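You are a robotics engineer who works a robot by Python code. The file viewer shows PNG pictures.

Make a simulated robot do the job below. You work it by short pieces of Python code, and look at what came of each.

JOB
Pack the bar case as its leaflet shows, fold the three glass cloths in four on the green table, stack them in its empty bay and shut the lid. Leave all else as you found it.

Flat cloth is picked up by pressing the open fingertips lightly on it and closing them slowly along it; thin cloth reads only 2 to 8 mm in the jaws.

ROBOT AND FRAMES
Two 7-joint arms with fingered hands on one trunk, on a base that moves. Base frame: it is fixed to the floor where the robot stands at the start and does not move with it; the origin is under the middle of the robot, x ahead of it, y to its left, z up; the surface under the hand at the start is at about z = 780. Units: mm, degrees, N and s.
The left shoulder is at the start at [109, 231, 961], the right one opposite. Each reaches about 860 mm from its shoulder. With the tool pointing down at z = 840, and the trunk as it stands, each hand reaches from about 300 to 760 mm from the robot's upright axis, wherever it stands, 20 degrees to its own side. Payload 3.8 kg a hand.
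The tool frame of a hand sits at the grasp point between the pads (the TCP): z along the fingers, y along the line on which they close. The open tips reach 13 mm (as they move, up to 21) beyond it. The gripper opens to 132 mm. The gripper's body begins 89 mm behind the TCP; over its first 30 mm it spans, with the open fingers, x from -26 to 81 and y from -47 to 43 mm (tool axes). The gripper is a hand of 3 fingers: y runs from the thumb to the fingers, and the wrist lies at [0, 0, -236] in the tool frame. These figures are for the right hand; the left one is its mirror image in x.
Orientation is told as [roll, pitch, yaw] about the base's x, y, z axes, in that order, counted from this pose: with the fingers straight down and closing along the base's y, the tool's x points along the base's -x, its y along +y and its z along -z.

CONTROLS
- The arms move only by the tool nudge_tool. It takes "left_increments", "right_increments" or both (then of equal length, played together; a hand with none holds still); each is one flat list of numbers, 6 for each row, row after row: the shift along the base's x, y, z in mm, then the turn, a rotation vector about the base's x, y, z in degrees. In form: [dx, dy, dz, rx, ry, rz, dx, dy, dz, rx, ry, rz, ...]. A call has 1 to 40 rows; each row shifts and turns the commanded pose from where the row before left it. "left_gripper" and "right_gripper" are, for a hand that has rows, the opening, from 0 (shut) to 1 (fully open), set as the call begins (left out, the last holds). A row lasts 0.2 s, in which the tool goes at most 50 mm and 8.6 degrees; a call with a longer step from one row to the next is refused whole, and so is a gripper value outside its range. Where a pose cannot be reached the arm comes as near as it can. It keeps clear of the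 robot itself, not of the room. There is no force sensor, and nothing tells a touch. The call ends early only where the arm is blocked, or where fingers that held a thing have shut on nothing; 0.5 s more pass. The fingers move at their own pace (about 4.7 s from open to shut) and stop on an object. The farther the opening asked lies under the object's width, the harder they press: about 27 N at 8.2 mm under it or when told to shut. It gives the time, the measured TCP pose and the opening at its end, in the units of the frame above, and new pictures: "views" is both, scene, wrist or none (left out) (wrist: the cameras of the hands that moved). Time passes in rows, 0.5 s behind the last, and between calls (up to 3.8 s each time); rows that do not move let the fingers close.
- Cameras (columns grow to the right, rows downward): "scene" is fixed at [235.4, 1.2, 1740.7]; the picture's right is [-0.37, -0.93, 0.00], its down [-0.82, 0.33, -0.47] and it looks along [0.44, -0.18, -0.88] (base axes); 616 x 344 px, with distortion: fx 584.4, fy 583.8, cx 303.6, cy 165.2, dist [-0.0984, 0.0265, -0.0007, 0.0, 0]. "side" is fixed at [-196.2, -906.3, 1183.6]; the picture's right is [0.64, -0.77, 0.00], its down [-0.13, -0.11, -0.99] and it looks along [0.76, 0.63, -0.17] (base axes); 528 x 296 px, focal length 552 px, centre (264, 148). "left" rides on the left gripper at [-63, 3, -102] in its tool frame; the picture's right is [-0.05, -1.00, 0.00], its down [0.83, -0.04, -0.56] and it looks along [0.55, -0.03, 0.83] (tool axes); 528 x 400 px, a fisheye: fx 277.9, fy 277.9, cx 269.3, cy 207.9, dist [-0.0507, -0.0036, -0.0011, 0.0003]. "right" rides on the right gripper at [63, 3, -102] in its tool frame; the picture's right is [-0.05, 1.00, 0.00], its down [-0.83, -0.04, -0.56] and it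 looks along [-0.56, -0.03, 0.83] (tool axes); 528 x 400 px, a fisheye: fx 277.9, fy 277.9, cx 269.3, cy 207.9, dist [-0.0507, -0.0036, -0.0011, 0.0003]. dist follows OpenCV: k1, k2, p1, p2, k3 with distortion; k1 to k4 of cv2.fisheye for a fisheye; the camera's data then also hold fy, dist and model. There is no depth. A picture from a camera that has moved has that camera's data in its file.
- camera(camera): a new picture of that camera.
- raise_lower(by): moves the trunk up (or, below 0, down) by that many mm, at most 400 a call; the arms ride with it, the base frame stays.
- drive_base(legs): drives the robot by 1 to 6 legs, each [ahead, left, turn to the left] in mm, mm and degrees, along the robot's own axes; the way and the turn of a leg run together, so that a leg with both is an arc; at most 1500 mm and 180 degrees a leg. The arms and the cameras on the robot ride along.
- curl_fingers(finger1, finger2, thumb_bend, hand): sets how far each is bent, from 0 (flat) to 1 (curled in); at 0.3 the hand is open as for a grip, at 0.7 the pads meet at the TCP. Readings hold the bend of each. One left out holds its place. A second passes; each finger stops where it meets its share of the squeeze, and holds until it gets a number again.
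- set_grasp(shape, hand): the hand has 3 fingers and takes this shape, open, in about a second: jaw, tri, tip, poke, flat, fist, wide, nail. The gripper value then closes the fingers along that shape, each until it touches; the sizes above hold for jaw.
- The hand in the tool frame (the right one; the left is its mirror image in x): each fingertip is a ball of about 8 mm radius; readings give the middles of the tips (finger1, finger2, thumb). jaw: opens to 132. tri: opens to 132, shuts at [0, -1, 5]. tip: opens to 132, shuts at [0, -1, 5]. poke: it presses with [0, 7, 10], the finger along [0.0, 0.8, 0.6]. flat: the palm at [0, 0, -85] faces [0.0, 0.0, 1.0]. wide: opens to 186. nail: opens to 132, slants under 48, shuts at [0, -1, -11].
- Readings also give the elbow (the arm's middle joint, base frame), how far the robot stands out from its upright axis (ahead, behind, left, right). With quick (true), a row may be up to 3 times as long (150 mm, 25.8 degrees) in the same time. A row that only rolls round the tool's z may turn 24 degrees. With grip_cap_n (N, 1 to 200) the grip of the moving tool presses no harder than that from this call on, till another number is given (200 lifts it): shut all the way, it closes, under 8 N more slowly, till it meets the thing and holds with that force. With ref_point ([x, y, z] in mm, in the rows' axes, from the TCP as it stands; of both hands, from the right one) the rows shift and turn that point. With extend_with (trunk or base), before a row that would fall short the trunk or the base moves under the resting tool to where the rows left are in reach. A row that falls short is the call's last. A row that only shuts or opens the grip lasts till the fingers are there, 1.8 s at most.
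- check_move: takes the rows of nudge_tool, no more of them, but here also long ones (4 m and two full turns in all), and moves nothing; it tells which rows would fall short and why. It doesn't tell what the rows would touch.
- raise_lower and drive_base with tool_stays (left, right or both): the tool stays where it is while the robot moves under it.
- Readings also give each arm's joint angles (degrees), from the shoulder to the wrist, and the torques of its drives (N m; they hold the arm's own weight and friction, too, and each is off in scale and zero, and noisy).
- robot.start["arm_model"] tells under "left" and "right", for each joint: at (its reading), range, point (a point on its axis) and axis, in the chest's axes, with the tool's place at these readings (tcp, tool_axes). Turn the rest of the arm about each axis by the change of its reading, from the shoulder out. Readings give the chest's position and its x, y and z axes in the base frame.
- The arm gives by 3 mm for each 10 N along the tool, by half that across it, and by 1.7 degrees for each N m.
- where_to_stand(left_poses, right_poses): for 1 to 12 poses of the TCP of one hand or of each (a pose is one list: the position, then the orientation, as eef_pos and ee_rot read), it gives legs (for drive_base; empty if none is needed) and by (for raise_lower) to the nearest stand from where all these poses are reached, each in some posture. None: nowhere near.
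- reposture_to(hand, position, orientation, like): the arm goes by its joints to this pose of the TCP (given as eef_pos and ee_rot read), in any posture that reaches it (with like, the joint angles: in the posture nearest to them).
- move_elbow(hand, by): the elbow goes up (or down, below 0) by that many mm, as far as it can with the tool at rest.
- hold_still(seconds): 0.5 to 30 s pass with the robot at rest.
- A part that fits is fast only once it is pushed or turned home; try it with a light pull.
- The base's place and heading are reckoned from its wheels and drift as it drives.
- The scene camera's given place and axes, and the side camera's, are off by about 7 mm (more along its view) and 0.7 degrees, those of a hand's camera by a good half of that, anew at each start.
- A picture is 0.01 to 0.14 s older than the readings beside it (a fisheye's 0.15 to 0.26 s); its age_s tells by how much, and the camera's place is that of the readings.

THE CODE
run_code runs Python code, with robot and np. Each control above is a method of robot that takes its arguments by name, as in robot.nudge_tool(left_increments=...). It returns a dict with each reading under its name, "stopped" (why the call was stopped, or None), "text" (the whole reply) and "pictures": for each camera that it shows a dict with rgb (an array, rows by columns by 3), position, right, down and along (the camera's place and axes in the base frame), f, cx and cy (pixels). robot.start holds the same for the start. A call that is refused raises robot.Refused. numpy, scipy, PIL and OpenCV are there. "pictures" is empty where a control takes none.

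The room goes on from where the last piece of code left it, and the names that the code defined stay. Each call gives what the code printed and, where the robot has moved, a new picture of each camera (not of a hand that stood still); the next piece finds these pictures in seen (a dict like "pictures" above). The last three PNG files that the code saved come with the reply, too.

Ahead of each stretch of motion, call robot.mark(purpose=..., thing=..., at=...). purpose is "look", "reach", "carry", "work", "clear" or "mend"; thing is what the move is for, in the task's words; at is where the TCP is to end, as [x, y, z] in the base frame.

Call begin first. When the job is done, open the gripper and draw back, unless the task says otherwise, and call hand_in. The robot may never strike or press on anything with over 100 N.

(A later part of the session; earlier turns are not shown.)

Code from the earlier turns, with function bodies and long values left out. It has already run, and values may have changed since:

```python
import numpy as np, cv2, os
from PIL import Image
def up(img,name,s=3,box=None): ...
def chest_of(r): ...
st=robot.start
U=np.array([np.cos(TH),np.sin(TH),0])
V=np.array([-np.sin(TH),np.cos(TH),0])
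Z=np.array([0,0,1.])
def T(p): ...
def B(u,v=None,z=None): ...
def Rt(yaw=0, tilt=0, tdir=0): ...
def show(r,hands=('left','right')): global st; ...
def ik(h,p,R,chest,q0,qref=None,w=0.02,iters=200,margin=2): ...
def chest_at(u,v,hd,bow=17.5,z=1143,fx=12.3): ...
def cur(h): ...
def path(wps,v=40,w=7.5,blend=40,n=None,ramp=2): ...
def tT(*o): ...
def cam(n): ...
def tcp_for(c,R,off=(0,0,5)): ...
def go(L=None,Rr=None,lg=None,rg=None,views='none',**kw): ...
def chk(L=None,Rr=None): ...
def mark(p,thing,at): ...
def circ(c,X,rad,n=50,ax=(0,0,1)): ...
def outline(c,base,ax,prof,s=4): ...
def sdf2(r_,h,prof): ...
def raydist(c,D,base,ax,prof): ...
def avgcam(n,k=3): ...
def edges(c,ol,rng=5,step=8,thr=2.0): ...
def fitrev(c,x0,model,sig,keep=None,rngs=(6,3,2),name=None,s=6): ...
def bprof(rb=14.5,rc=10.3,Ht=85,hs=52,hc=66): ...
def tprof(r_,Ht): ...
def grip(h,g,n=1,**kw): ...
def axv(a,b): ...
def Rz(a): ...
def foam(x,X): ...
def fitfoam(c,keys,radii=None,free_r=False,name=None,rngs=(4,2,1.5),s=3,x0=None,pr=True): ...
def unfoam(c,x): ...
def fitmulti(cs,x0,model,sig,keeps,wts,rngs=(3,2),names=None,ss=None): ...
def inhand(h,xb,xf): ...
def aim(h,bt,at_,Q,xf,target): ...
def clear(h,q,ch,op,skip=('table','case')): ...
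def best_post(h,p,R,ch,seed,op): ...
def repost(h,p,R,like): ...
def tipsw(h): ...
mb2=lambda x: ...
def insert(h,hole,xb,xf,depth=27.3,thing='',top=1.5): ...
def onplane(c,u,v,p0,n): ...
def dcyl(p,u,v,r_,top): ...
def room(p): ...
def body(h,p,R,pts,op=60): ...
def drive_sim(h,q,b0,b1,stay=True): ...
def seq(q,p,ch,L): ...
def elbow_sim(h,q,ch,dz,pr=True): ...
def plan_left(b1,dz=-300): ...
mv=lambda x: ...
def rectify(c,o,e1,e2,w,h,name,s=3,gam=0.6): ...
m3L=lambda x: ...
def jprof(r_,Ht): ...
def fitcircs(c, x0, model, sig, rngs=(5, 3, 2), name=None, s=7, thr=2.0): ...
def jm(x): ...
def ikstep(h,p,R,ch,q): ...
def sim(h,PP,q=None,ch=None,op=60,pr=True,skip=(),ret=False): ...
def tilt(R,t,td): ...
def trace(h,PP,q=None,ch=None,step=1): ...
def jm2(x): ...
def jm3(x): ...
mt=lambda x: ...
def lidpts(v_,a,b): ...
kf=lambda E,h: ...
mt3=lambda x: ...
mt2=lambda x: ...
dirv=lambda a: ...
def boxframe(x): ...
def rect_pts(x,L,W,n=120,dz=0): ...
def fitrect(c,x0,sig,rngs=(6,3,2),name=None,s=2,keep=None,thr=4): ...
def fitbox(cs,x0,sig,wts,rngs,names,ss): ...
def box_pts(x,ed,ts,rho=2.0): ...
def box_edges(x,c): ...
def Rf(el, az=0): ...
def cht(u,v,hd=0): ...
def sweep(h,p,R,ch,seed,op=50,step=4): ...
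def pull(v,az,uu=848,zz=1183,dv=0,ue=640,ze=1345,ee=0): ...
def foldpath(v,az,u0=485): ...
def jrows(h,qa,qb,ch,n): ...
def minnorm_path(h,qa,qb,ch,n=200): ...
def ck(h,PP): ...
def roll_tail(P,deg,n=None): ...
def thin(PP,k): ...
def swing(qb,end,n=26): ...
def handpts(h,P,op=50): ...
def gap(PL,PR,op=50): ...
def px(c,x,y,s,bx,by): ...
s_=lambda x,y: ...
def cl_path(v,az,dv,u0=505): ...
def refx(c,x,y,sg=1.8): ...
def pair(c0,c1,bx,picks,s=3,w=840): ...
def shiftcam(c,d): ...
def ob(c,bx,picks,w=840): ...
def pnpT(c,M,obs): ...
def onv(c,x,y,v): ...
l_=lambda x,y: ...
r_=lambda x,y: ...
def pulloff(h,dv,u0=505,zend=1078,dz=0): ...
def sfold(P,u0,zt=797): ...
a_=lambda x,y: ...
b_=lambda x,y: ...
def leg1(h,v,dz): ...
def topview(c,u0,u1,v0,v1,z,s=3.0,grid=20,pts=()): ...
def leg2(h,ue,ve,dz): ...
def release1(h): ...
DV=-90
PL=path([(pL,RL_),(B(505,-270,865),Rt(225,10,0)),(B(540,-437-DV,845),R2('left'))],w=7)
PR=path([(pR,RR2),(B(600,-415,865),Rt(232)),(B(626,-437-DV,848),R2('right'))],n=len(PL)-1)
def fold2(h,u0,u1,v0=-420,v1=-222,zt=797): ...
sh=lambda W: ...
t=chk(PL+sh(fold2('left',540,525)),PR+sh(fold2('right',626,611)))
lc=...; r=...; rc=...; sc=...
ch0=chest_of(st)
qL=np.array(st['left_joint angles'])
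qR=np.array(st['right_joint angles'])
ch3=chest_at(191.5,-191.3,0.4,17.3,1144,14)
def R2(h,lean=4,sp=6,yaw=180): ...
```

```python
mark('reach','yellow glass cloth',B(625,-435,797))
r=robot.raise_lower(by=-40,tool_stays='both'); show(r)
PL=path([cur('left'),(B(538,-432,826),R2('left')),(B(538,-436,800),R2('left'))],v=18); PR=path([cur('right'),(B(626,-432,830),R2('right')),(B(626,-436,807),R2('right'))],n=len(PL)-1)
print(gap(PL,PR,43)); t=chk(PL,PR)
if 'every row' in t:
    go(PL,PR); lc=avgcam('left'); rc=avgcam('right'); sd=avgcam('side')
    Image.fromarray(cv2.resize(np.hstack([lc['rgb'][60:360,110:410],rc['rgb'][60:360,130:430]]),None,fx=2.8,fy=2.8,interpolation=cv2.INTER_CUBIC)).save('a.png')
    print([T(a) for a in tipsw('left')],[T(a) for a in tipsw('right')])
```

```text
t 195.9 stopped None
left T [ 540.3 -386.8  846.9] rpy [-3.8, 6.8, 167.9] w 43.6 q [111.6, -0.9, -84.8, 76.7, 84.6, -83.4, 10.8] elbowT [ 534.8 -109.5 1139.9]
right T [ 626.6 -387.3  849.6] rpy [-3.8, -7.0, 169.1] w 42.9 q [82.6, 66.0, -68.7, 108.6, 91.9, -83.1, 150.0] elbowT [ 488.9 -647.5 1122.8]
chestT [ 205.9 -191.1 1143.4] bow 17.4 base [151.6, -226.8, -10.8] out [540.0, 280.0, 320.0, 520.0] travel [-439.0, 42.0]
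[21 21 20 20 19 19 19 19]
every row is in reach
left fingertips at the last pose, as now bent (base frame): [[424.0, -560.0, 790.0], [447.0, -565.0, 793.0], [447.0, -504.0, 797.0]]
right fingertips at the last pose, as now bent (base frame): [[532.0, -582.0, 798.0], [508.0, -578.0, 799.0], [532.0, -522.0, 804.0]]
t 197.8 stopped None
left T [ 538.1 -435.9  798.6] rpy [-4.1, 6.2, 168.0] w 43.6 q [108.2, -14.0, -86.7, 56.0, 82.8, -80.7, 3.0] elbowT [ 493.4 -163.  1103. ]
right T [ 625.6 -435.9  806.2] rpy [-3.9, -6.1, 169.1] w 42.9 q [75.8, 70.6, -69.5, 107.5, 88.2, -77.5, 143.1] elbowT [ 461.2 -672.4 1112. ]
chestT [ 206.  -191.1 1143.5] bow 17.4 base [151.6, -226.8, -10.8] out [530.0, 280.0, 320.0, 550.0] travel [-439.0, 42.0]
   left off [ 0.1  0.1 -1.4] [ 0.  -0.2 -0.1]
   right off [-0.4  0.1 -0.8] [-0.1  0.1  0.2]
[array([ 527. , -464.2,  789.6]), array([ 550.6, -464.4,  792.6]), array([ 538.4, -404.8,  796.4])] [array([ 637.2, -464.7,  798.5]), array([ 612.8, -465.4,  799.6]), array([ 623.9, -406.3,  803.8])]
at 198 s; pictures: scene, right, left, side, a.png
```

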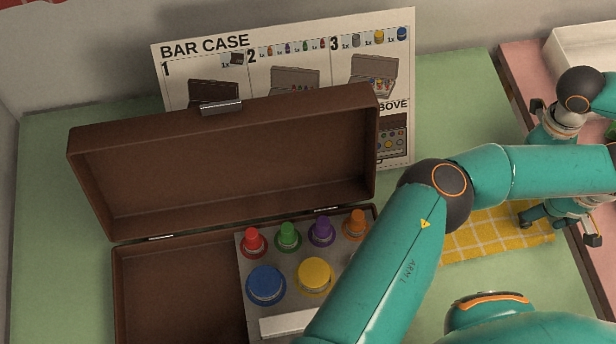

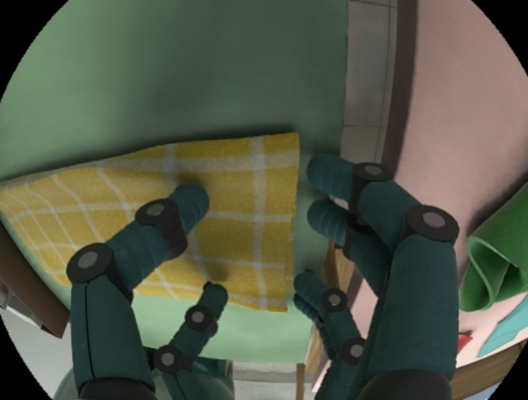

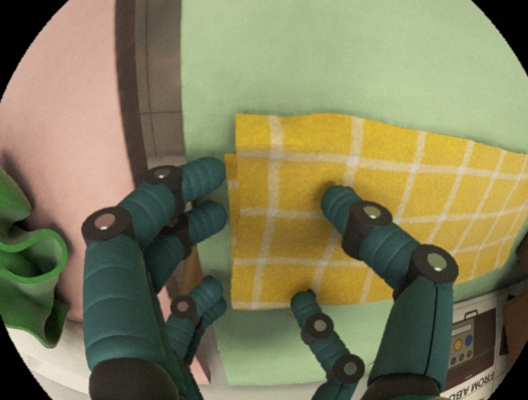

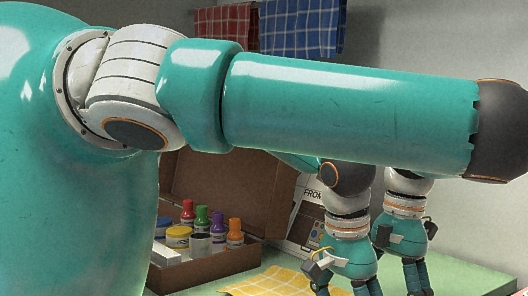

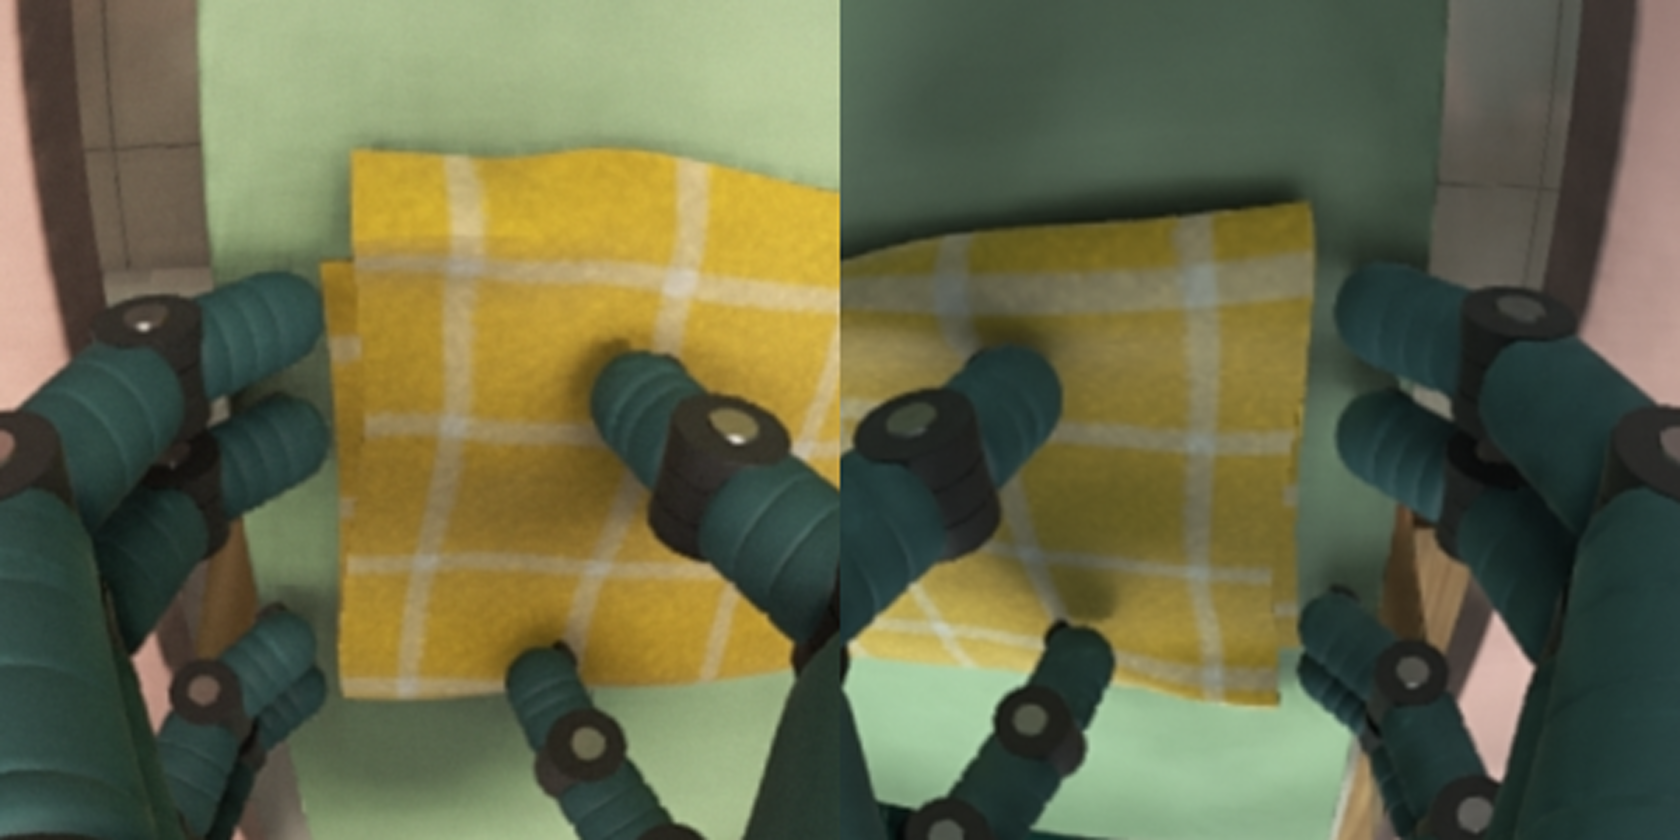

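```python
def tipsum(h): return np.round(st[h+'_fingertips'],1).tolist(), np.round(st[h+'_joint torques'],1).tolist()
print(tipsum('left'),tipsum('right'))
pL,RL_=cur('left'); pR,RR2=cur('right')
PL=[(pL,RL_)]+[(pL-Z*d+U*0.4*d/7,RL_) for d in (3,5.5,7)]; PR=[(pR,RR2)]+[(pR-Z*d,RR2) for d in (4,7,9)]
go(PL,PR); print(tipsum('left'),tipsum('right')); print([T(a) for a in tipsw('left')],[T(a) for a in tipsw('right')])
lc=avgcam('left'); rc=avgcam('right')
def both(name='a.png',s=2.8,y0=60,y1=360): Image.fromarray(cv2.resize(np.hstack([lc['rgb'][y0:y1,110:410],rc['rgb'][y0:y1,130:430]]),None,fx=s,fy=s,interpolation=cv2.INTER_CUBIC)).save(name)
both()
```

```text
([[-11.8, 28.9, 5.7], [12.0, 28.9, 5.3], [-0.2, -30.8, 4.4]], [14.7, 3.0, 6.4, -0.1, -0.1, -0.1, -0.2]) ([[12.1, 29.3, 4.5], [-12.3, 29.8, 5.9], [-1.1, -29.4, 4.5]], [15.6, 7.3, 6.0, 1.4, 0.1, 0.1, 0.1])
t 198.9 stopped None
left T [ 537.9 -437.5  796. ] rpy [-3.4, 6.1, 168.2] w 43.6 q [107.6, -14.0, -86.7, 55.8, 82.5, -80.0, 2.8] elbowT [ 493.3 -161.9 1101. ]
right T [ 625.5 -436.7  799.8] rpy [-3.6, -5.9, 168.9] w 43.2 q [75.2, 70.1, -69.8, 107.0, 87.3, -77.1, 143.3] elbowT [ 462.1 -671.3 1108.9]
chestT [ 204.7 -190.7 1143.7] bow 17.3 base [151.6, -226.9, -10.8] out [530.0, 280.0, 320.0, 550.0] travel [-439.0, 42.0]
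   left off [-0.6 -1.7  4.4] [-0.7  0.2  0.1]
   right off [-0.1 -0.7  2.6] [-0.3 -0.1 -0.2]
([[-11.4, 28.4, 4.4], [12.0, 28.9, 5.3], [-0.2, -30.8, 4.4]], [10.3, 1.9, 3.4, 0.3, 0.3, -0.6, -0.2]) ([[12.0, 28.4, 4.2], [-12.3, 29.8, 5.9], [-1.1, -29.4, 4.5]], [12.8, 5.2, 4.1, 1.0, -0.1, 0.4, -0.0])
[array([ 527.1, -465.6,  788.7]), array([ 550.5, -466.1,  790.3]), array([ 538.2, -406.5,  793.4])] [array([ 637. , -464.7,  792.6]), array([ 612.7, -466.1,  793.3]), array([ 623.9, -407. ,  797.3])]
at 199 s; pictures: scene, right, side, a.png
```

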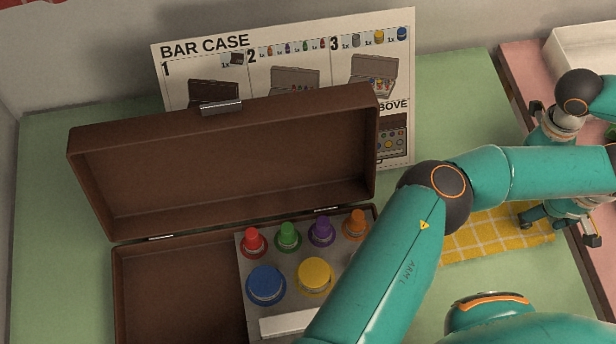

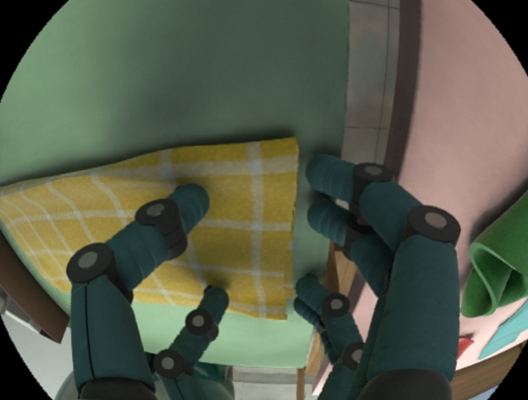

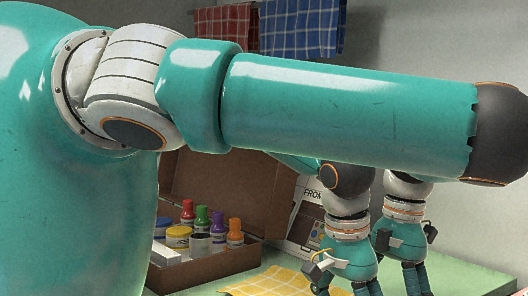

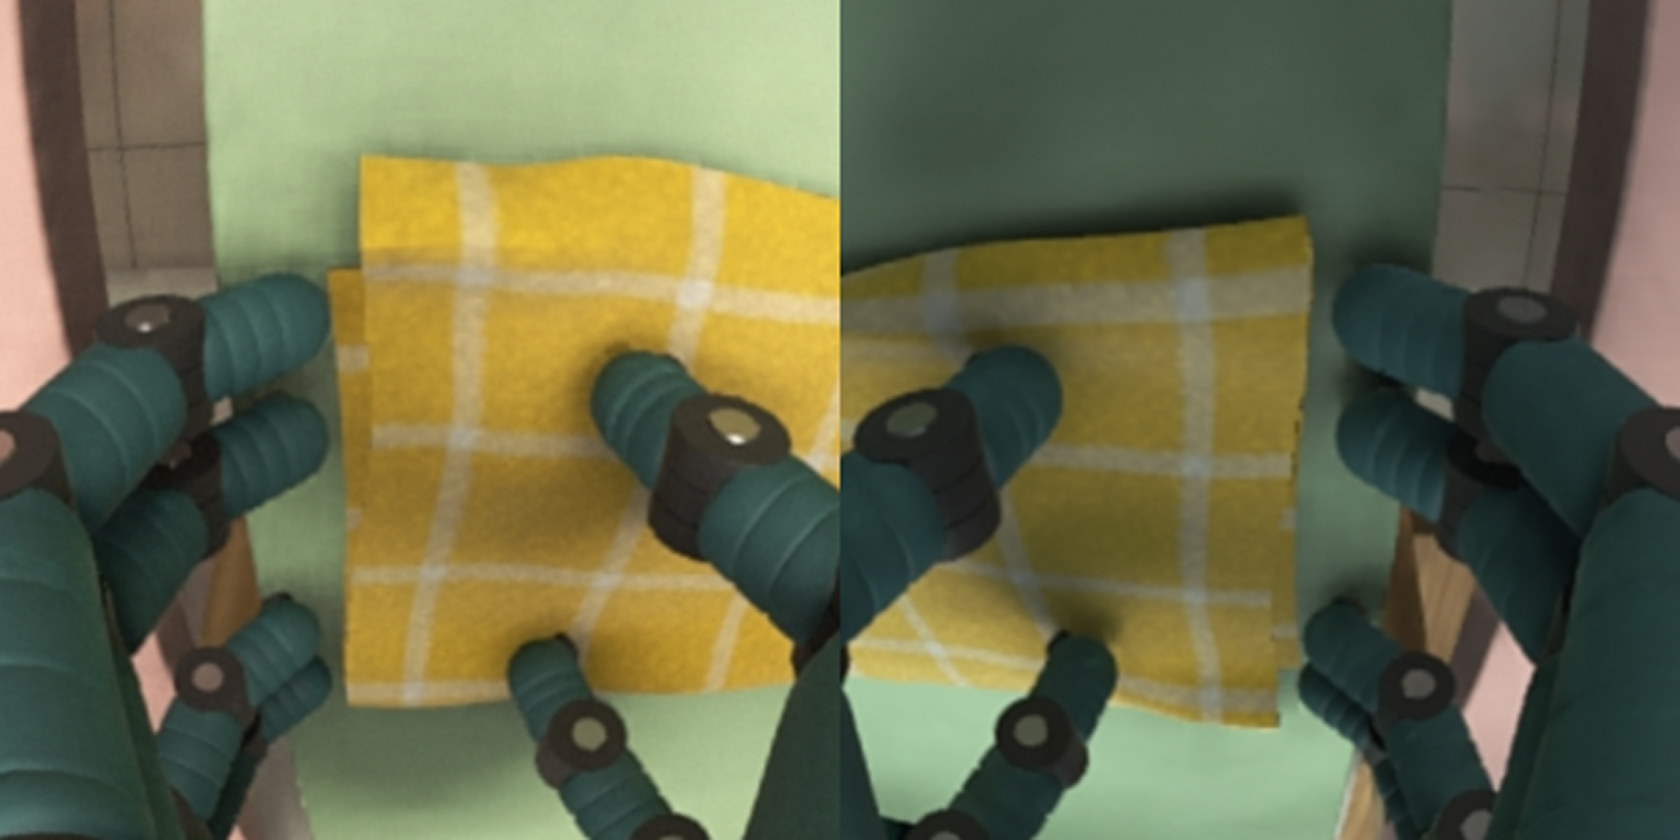

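```python
pL,RL_=cur('left'); pR,RR2=cur('right')
PL=[(pL,RL_)]+[(pL+Z*min(i,2)*0.9+V*min(i,8)*1.8,RL_) for i in range(1,10)]; PR=[(pR,RR2)]+[(pR+Z*min(i,2)*0.1+V*min(i,8)*1.8,RR2) for i in range(1,10)]
mark('work','yellow glass cloth',PR[-1][0])
r=go(PL,PR,lg=0.0,rg=0.0,grip_cap_n=20); print(tipsum('left'),tipsum('right'))
lc=avgcam('left'); rc=avgcam('right'); both()
```

```text
t 201.2 stopped None
left T [ 538.  -422.8  797. ] rpy [-3.4, 6.0, 168.1] w 7.9 q [107.2, -10.5, -86.9, 61.7, 81.9, -80.2, 5.2] elbowT [ 506.4 -146.1 1102.9]
right T [ 626.8 -421.6  800.9] rpy [-3.6, -5.8, 169.0] w 0.0 q [76.0, 68.1, -69.7, 107.0, 86.8, -77.8, 145.2] elbowT [ 469.8 -663.8 1105. ]
chestT [ 205.1 -190.9 1143.5] bow 17.4 base [151.6, -226.8, -10.8] out [530.0, 280.0, 320.0, 540.0] travel [-439.0, 42.0]
   left off [ 0.1  0.3 -0.8] [ 0.   0.1 -0.1]
   right off [1.3 0.7 0.9] [-0.  -0.1  0.1]
([[-11.6, 36.6, 5.3], [12.2, 5.7, 5.9], [-0.6, -7.4, 4.7]], [12.4, 3.1, 4.3, -0.2, -0.0, -0.6, -0.2]) ([[12.1, 19.4, 4.6], [-12.3, 7.2, 7.9], [0.7, -7.2, 5.8]], [12.5, 5.0, 4.7, 1.1, 0.4, 0.5, -0.1])
at 201 s; pictures: scene, right, left, side, a.png
```

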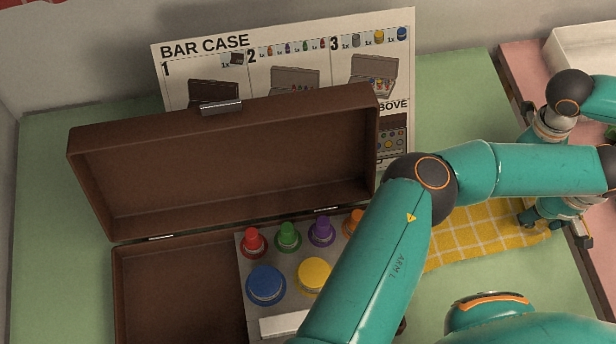

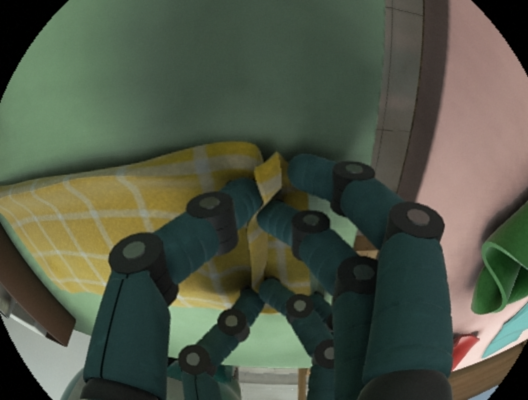

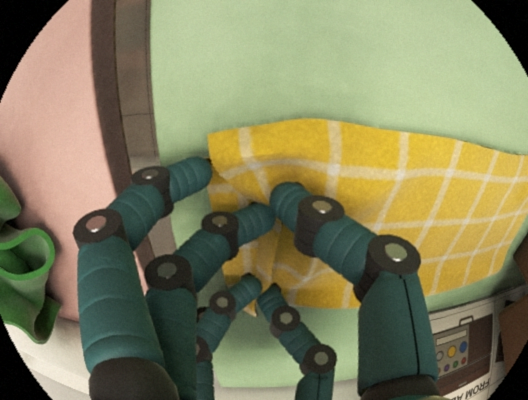

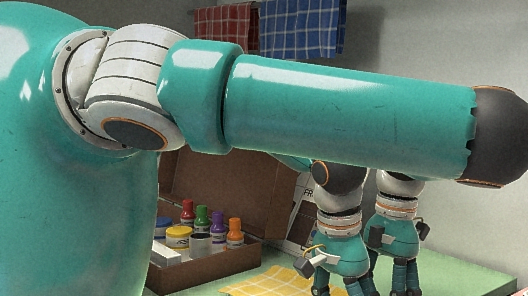

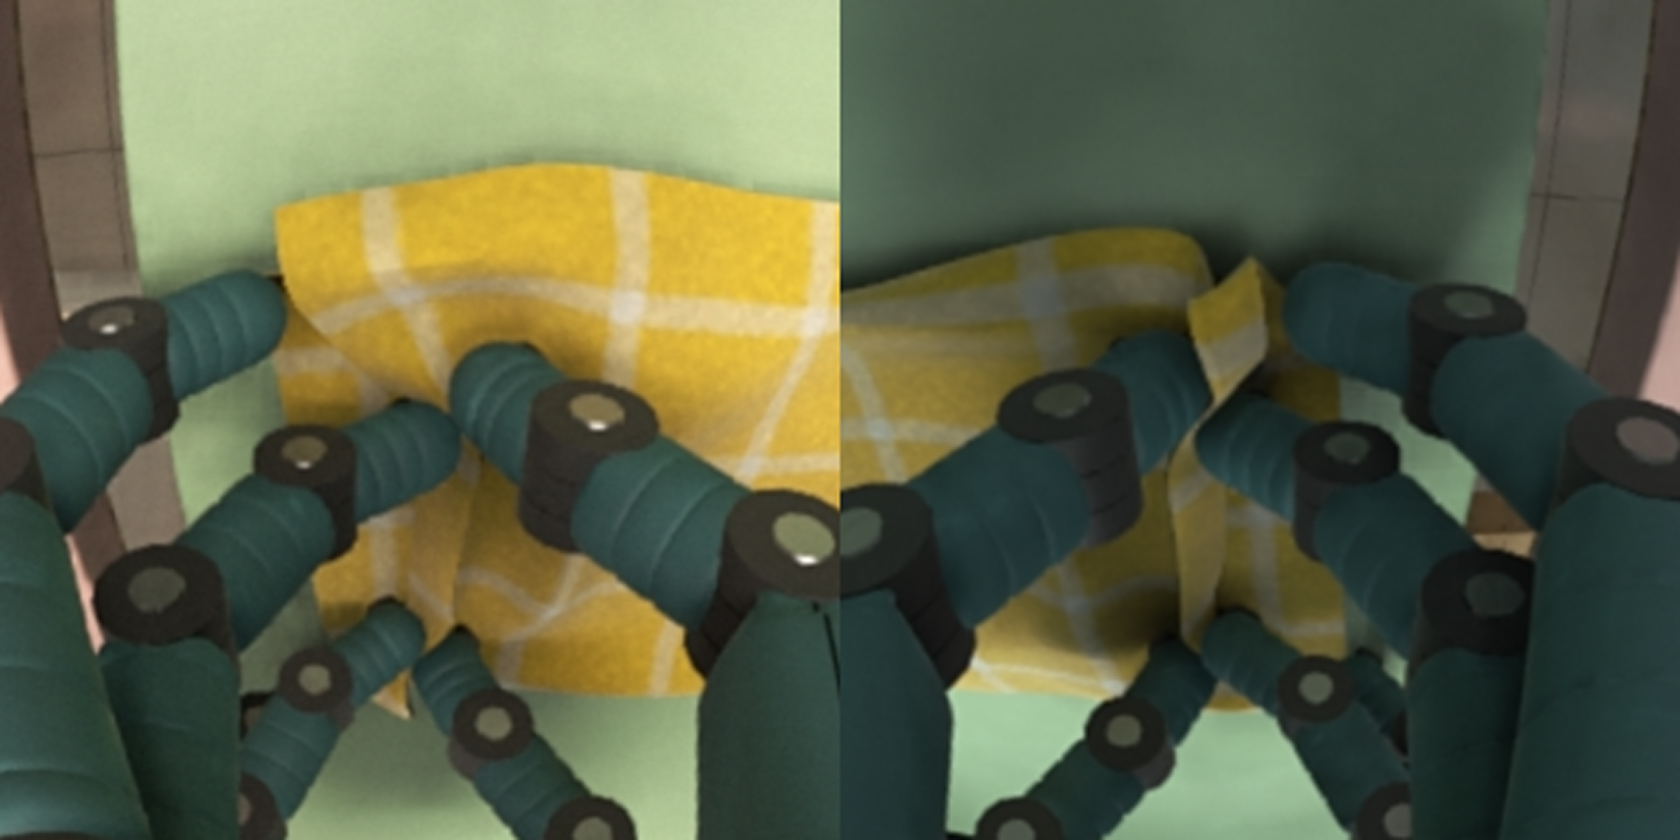

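```python
pL,RL_=cur('left'); pR,RR2=cur('right')
PL=[(pL,RL_)]+[(pL+Z*0.2*i,RL_) for i in range(1,6)]; PR=[(pR,RR2)]+[(pR+Z*0.25*i,RR2) for i in range(1,6)]
mark('mend','yellow glass cloth',PR[-1][0])
r=go(PL,PR,lg=0.0,rg=0.0,grip_cap_n=200); print(tipsum('left'),tipsum('right'))
lc=avgcam('left'); rc=avgcam('right'); both()
```

```text
t 202.7 stopped None
left T [ 540.3 -420.9  796.1] rpy [-4.0, 6.0, 168.1] w 0.0 q [107.1, -10.7, -87.0, 61.1, 82.0, -80.6, 4.7] elbowT [ 505.6 -147.1 1103. ]
right T [ 626.  -421.7  801.5] rpy [-3.7, -5.9, 169.0] w 0.0 q [76.0, 68.3, -69.7, 107.2, 86.9, -77.8, 145.2] elbowT [ 468.8 -663.7 1105.1]
chestT [ 205.1 -191.  1143.5] bow 17.4 base [151.6, -226.8, -10.8] out [530.0, 280.0, 320.0, 540.0] travel [-439.0, 42.0]
   left off [ 2.3  1.9 -1.9] [ 0.6 -0.1  0.1]
   right off [-0.8 -0.1 -0.6] [ 0.1  0.1 -0. ]
([[-11.3, 17.5, 2.6], [12.4, -0.2, 5.0], [0.1, 6.1, -0.1]], [12.6, 0.9, 5.8, 0.4, 0.5, 0.0, -0.2]) ([[12.1, 9.3, 6.9], [-11.9, 5.9, 7.0], [0.3, -9.0, 4.2]], [13.6, 5.3, 4.8, 0.8, -0.1, 0.7, -0.0])
at 203 s; pictures: scene, left, side, a.png
```

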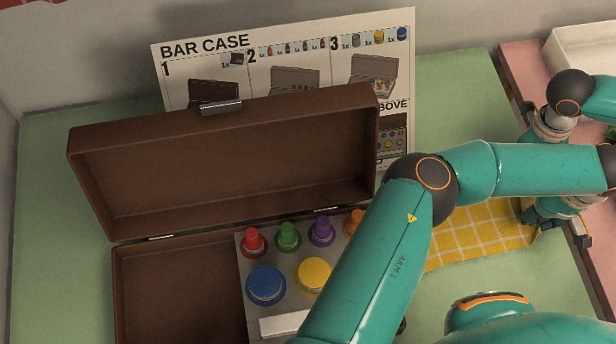

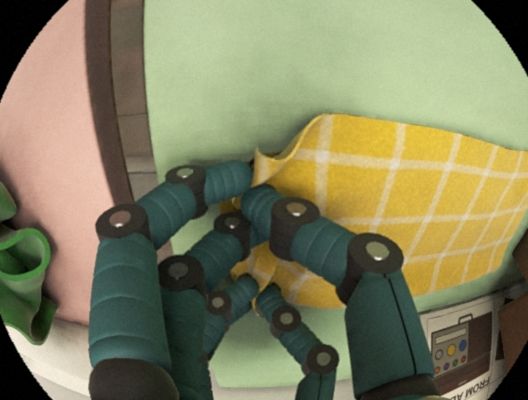

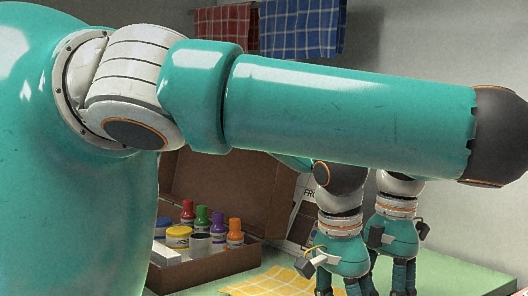

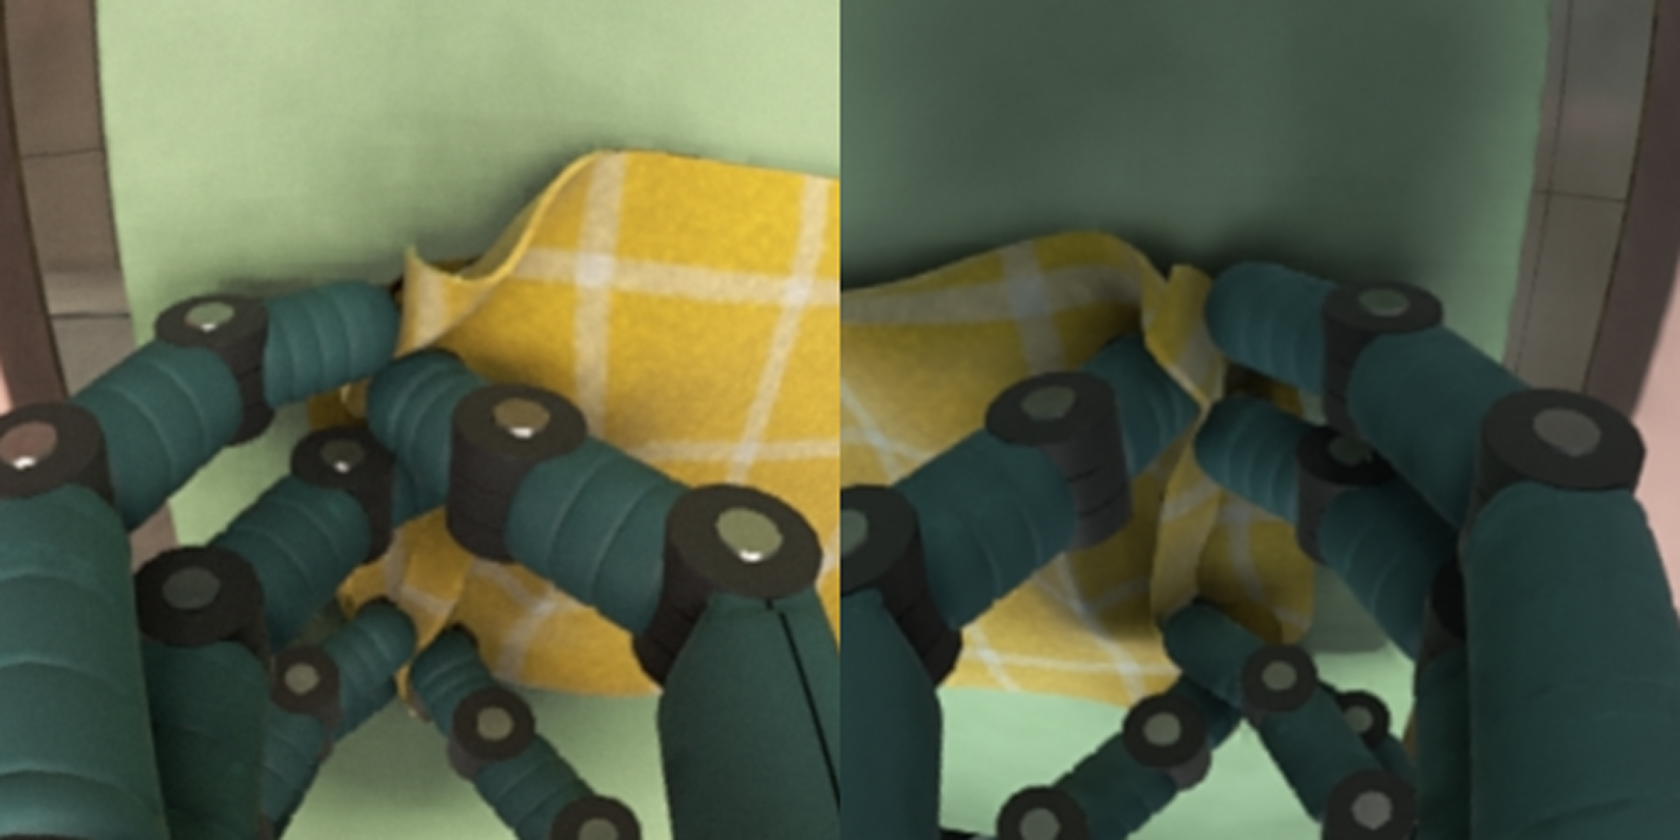

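```python
pL,RL_=cur('left'); pR,RR2=cur('right')
ds=[(1,0),(3,0),(7,1),(13,3),(20,6),(26,9)]
PL=[(pL,RL_)]+[(pL+Z*a+V*b,RL_) for a,b in ds]; PR=[(pR,RR2)]+[(pR+Z*a+V*b,RR2) for a,b in ds]
mark('work','yellow glass cloth',B(611,-222,810))
r=go(PL,PR); print(tipsum('left'),tipsum('right'))
lc=avgcam('left'); rc=avgcam('right'); both(); sc=avgcam('scene'); up(sc['rgb'],'b.png',7,(420,170,600,280))
```

```text
t 204.4 stopped None
left T [ 539.9 -411.5  821.2] rpy [-4.0, 6.0, 168.1] w 0.0 q [109.8, -7.2, -86.0, 66.6, 84.1, -81.9, 6.8] elbowT [ 516.5 -135.6 1120.8]
right T [ 624.9 -411.6  823.8] rpy [-4.0, -6.2, 169.2] w 0.0 q [78.0, 68.4, -68.4, 108.7, 89.0, -80.2, 146.8] elbowT [ 472.5 -662.1 1113.1]
chestT [ 205.8 -191.  1143.6] bow 17.4 base [151.6, -226.8, -10.8] out [530.0, 280.0, 320.0, 540.0] travel [-439.0, 42.0]
   left off [-0.4  0.4 -0.9] [0. 0. 0.]
   right off [-1.1  1.1 -3.7] [0.3 0.2 0.2]
([[-11.3, 17.5, 2.6], [12.0, -2.5, 3.8], [0.2, 6.8, 0.3]], [14.5, 1.8, 7.3, 0.3, 0.6, -0.1, -0.2]) ([[11.5, 7.3, 5.7], [-11.9, 4.7, 4.6], [0.7, -6.7, 4.9]], [17.2, 6.8, 6.9, -0.5, -0.6, 0.2, -0.0])
at 205 s; pictures: scene, right, left, side, a.png, b.png
```

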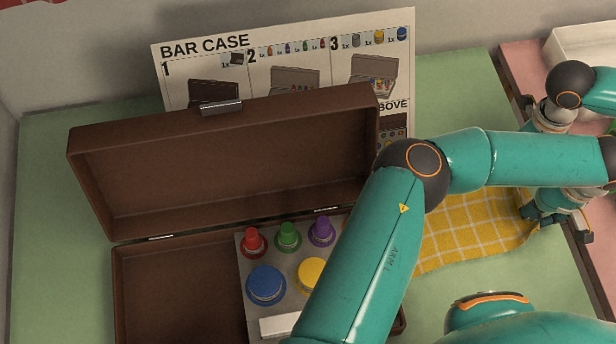

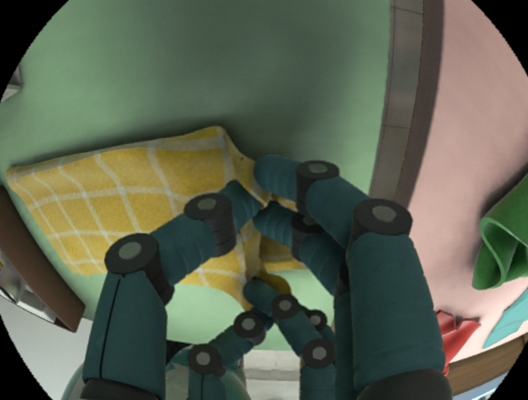

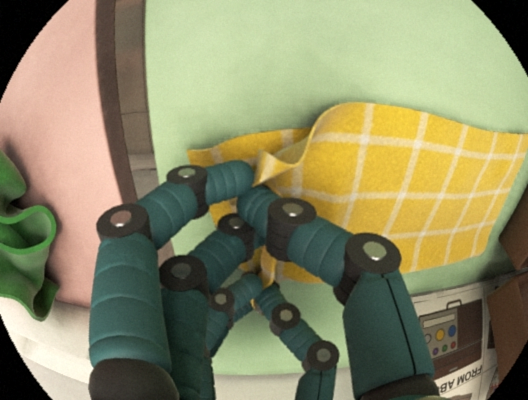

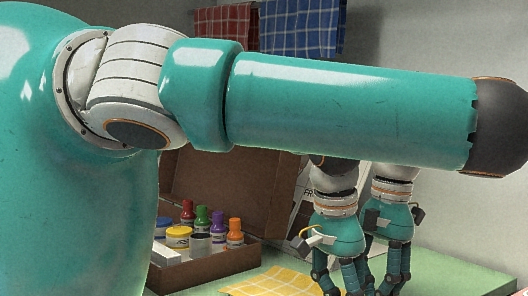

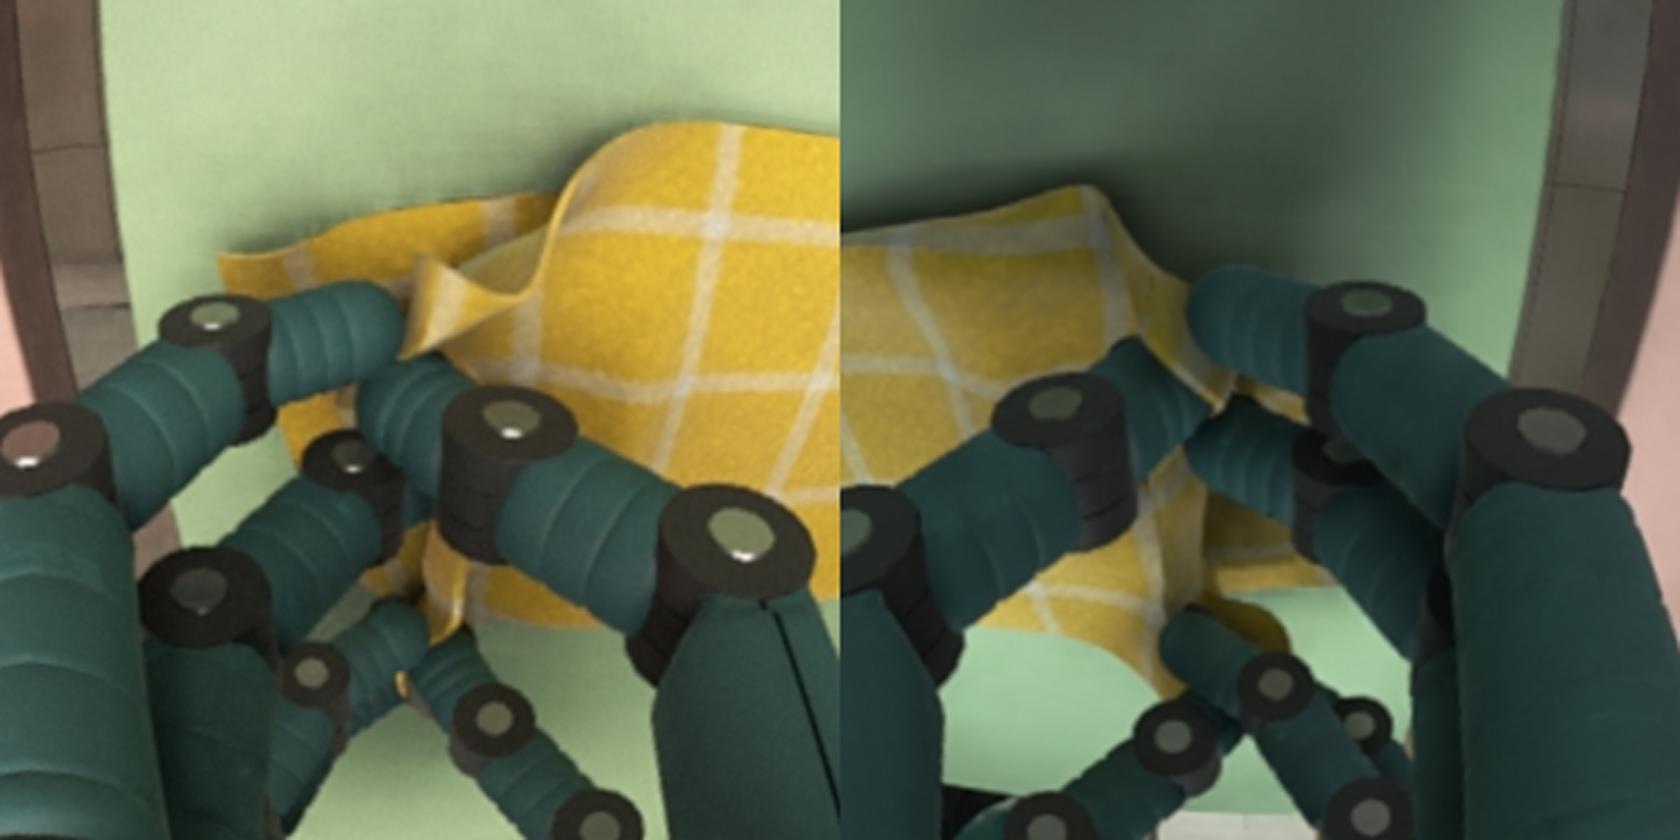

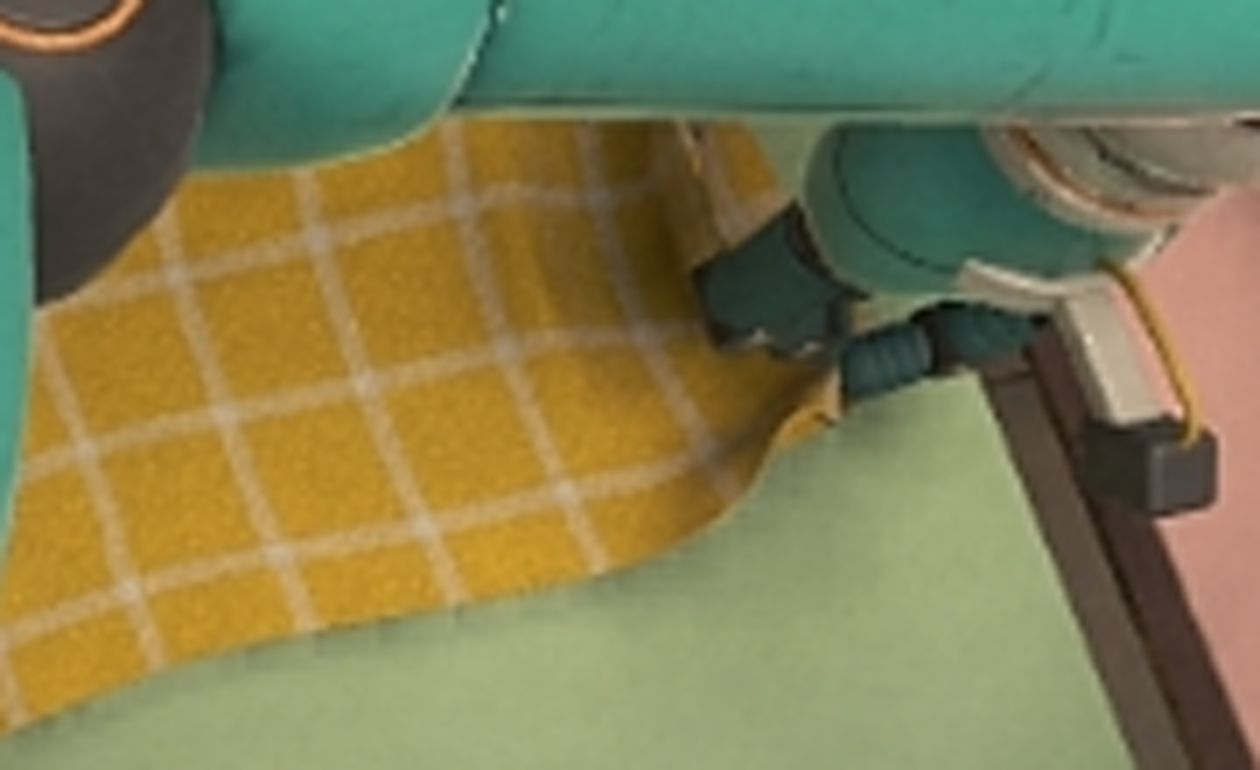

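```python
Image.fromarray(np.hstack([np.array(topview(lc,470,670,-490,-330,783,4)),np.array(topview(rc,470,670,-490,-330,783,4))])).save('c.png')
topview(sc,440,700,-500,-130,785,3.5).save('a.png'); print([T(a) for a in tipsw('left')],[T(a) for a in tipsw('right')])
```

```text
[array([ 528.9, -428.7,  816.2]), array([ 552.2, -408.9,  818.9]), array([ 540.1, -418.3,  820.5])] [array([ 635.7, -418.3,  816.4]), array([ 612.6, -416.1,  820.2]), array([ 625. , -404.5,  819.3])]
at 205 s; pictures: c.png, a.png
```

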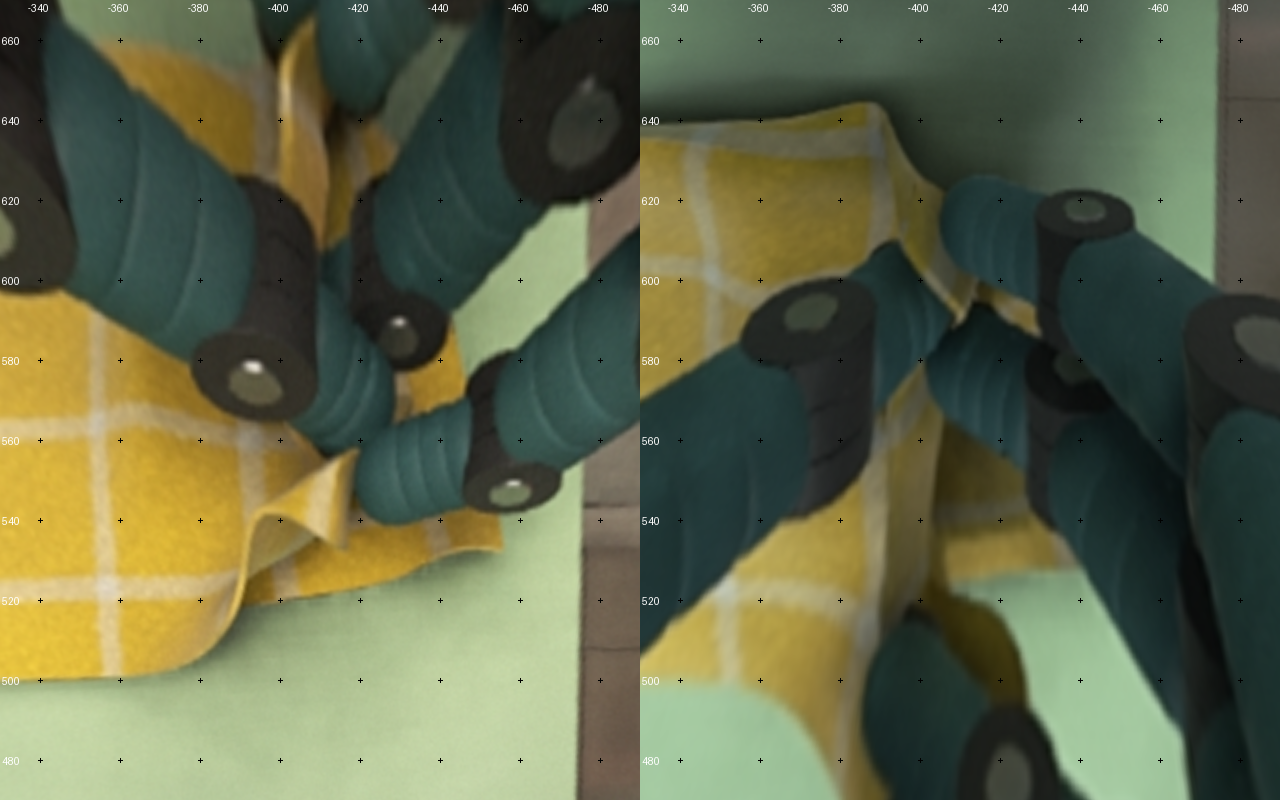

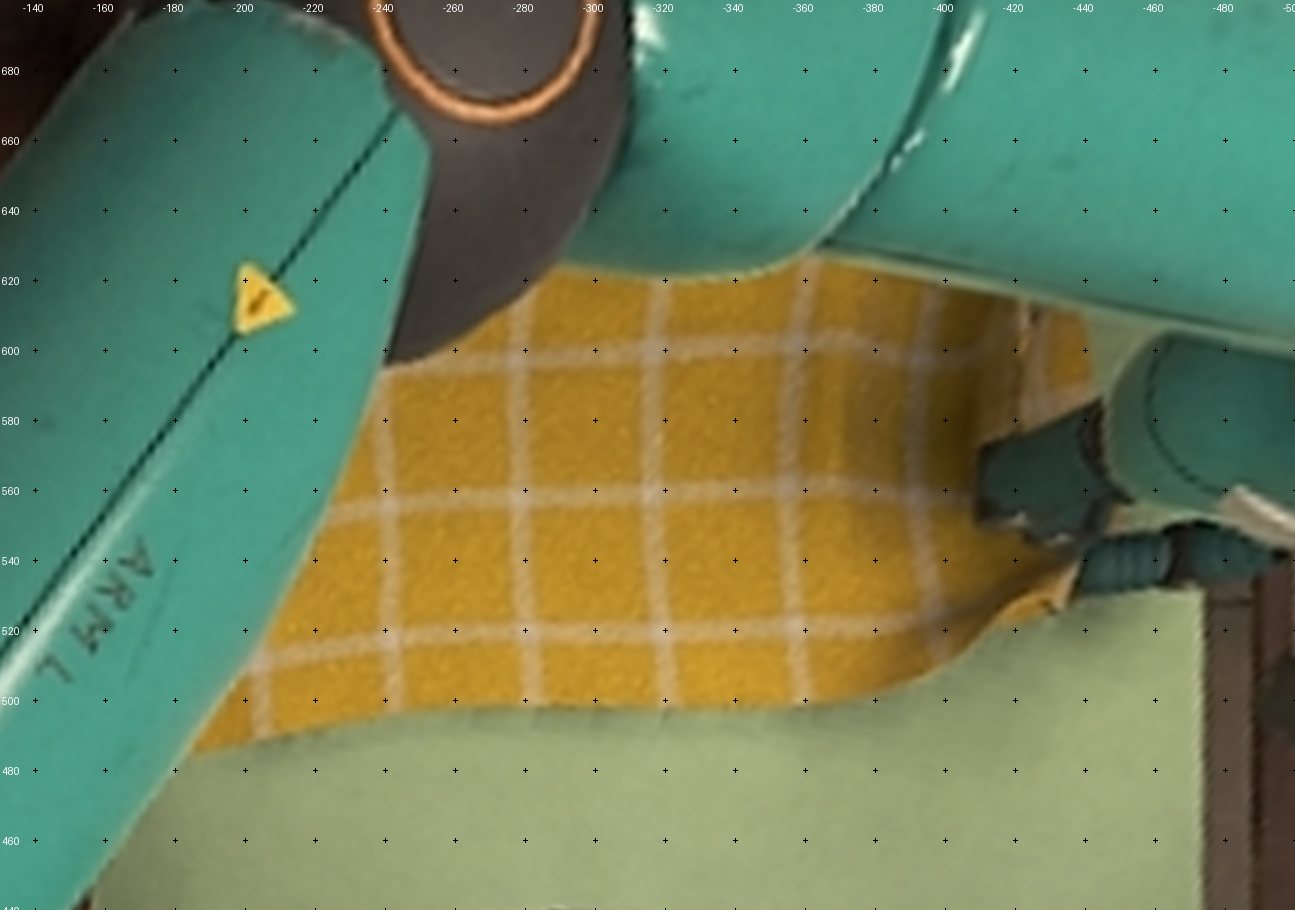

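```python
pL,RL_=cur('left'); pR,RR2=cur('right')
RLn=R2('left',3,1); RRn=R2('right',4,13)
PL=path([(pL,RL_),(B(543,-410,806),RLn)],n=4); PR=path([(pR,RR2),(B(628,-414,816),RRn)],n=4); print(gap(PL,PR,40))
t=chk(PL,PR)
if 'every row' in t:
    mark('mend','yellow glass cloth',B(548,-424,796)); go(PL,PR)
    p,R=cur('left'); PL=[(p,R)]+[(p-V*1.8*i+Z*0.6*i+U*0.5*i,RLn) for i in range(1,9)]
    go(PL,None,lg=0.3); print(tipsum('left'))
    lc=avgcam('left'); rc=avgcam('right'); both()
    Image.fromarray(np.hstack([np.array(topview(lc,470,670,-490,-330,784,4)),np.array(topview(rc,470,670,-490,-330,784,4))])).save('c.png')
```

```text
[16 17 19 21 22]
every row is in reach
left fingertips at the last pose, as now bent (base frame): [[434.0, -525.0, 802.0], [462.0, -511.0, 802.0], [448.0, -518.0, 805.0]]
right fingertips at the last pose, as now bent (base frame): [[543.0, -540.0, 807.0], [521.0, -534.0, 814.0], [534.0, -524.0, 812.0]]
t 206.2 stopped None
left T [ 543.5 -411.   806.4] rpy [-3.1, 1.3, 168.4] w 0.0 q [106.7, -7.4, -85.1, 62.2, 86.0, -81.1, 1.7] elbowT [ 515.8 -132.8 1106.1]
right T [ 627.5 -414.   815.7] rpy [-4.1, -13.2, 169.2] w 0.0 q [79.4, 64.9, -70.4, 100.3, 94.9, -83.6, 141.5] elbowT [ 485.8 -647.3 1108. ]
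chestT [ 205.7 -191.2 1144. ] bow 17.4 base [151.6, -226.8, -10.8] out [550.0, 280.0, 320.0, 530.0] travel [-439.0, 42.0]
   left off [ 0.5 -1.   0.4] [ 0.  -0.3 -0. ]
   right off [-0.5 -0.  -0.3] [ 0.   0.2 -0.2]
t 208.1 stopped None
left T [ 545.7 -425.4  810. ] rpy [-3.2, 0.8, 168.5] w 40.3 q [107.3, -10.7, -84.0, 56.0, 86.8, -81.8, -1.3] elbowT [ 505.7 -148.1 1106.2]
chestT [ 205.6 -191.3 1143.9] bow 17.4 base [151.6, -226.8, -10.8] out [550.0, 280.0, 320.0, 530.0] travel [-439.0, 42.0]
   left off [-1.9  0.  -1.2] [0.2 0.2 0.1]
([[-11.8, 27.5, 5.2], [12.3, 26.6, 4.9], [-0.2, -29.6, 4.1]], [15.5, 3.2, 6.6, -0.1, -0.0, -0.2, -0.2])
at 208 s; pictures: scene, right, left, side, a.png, c.png
```

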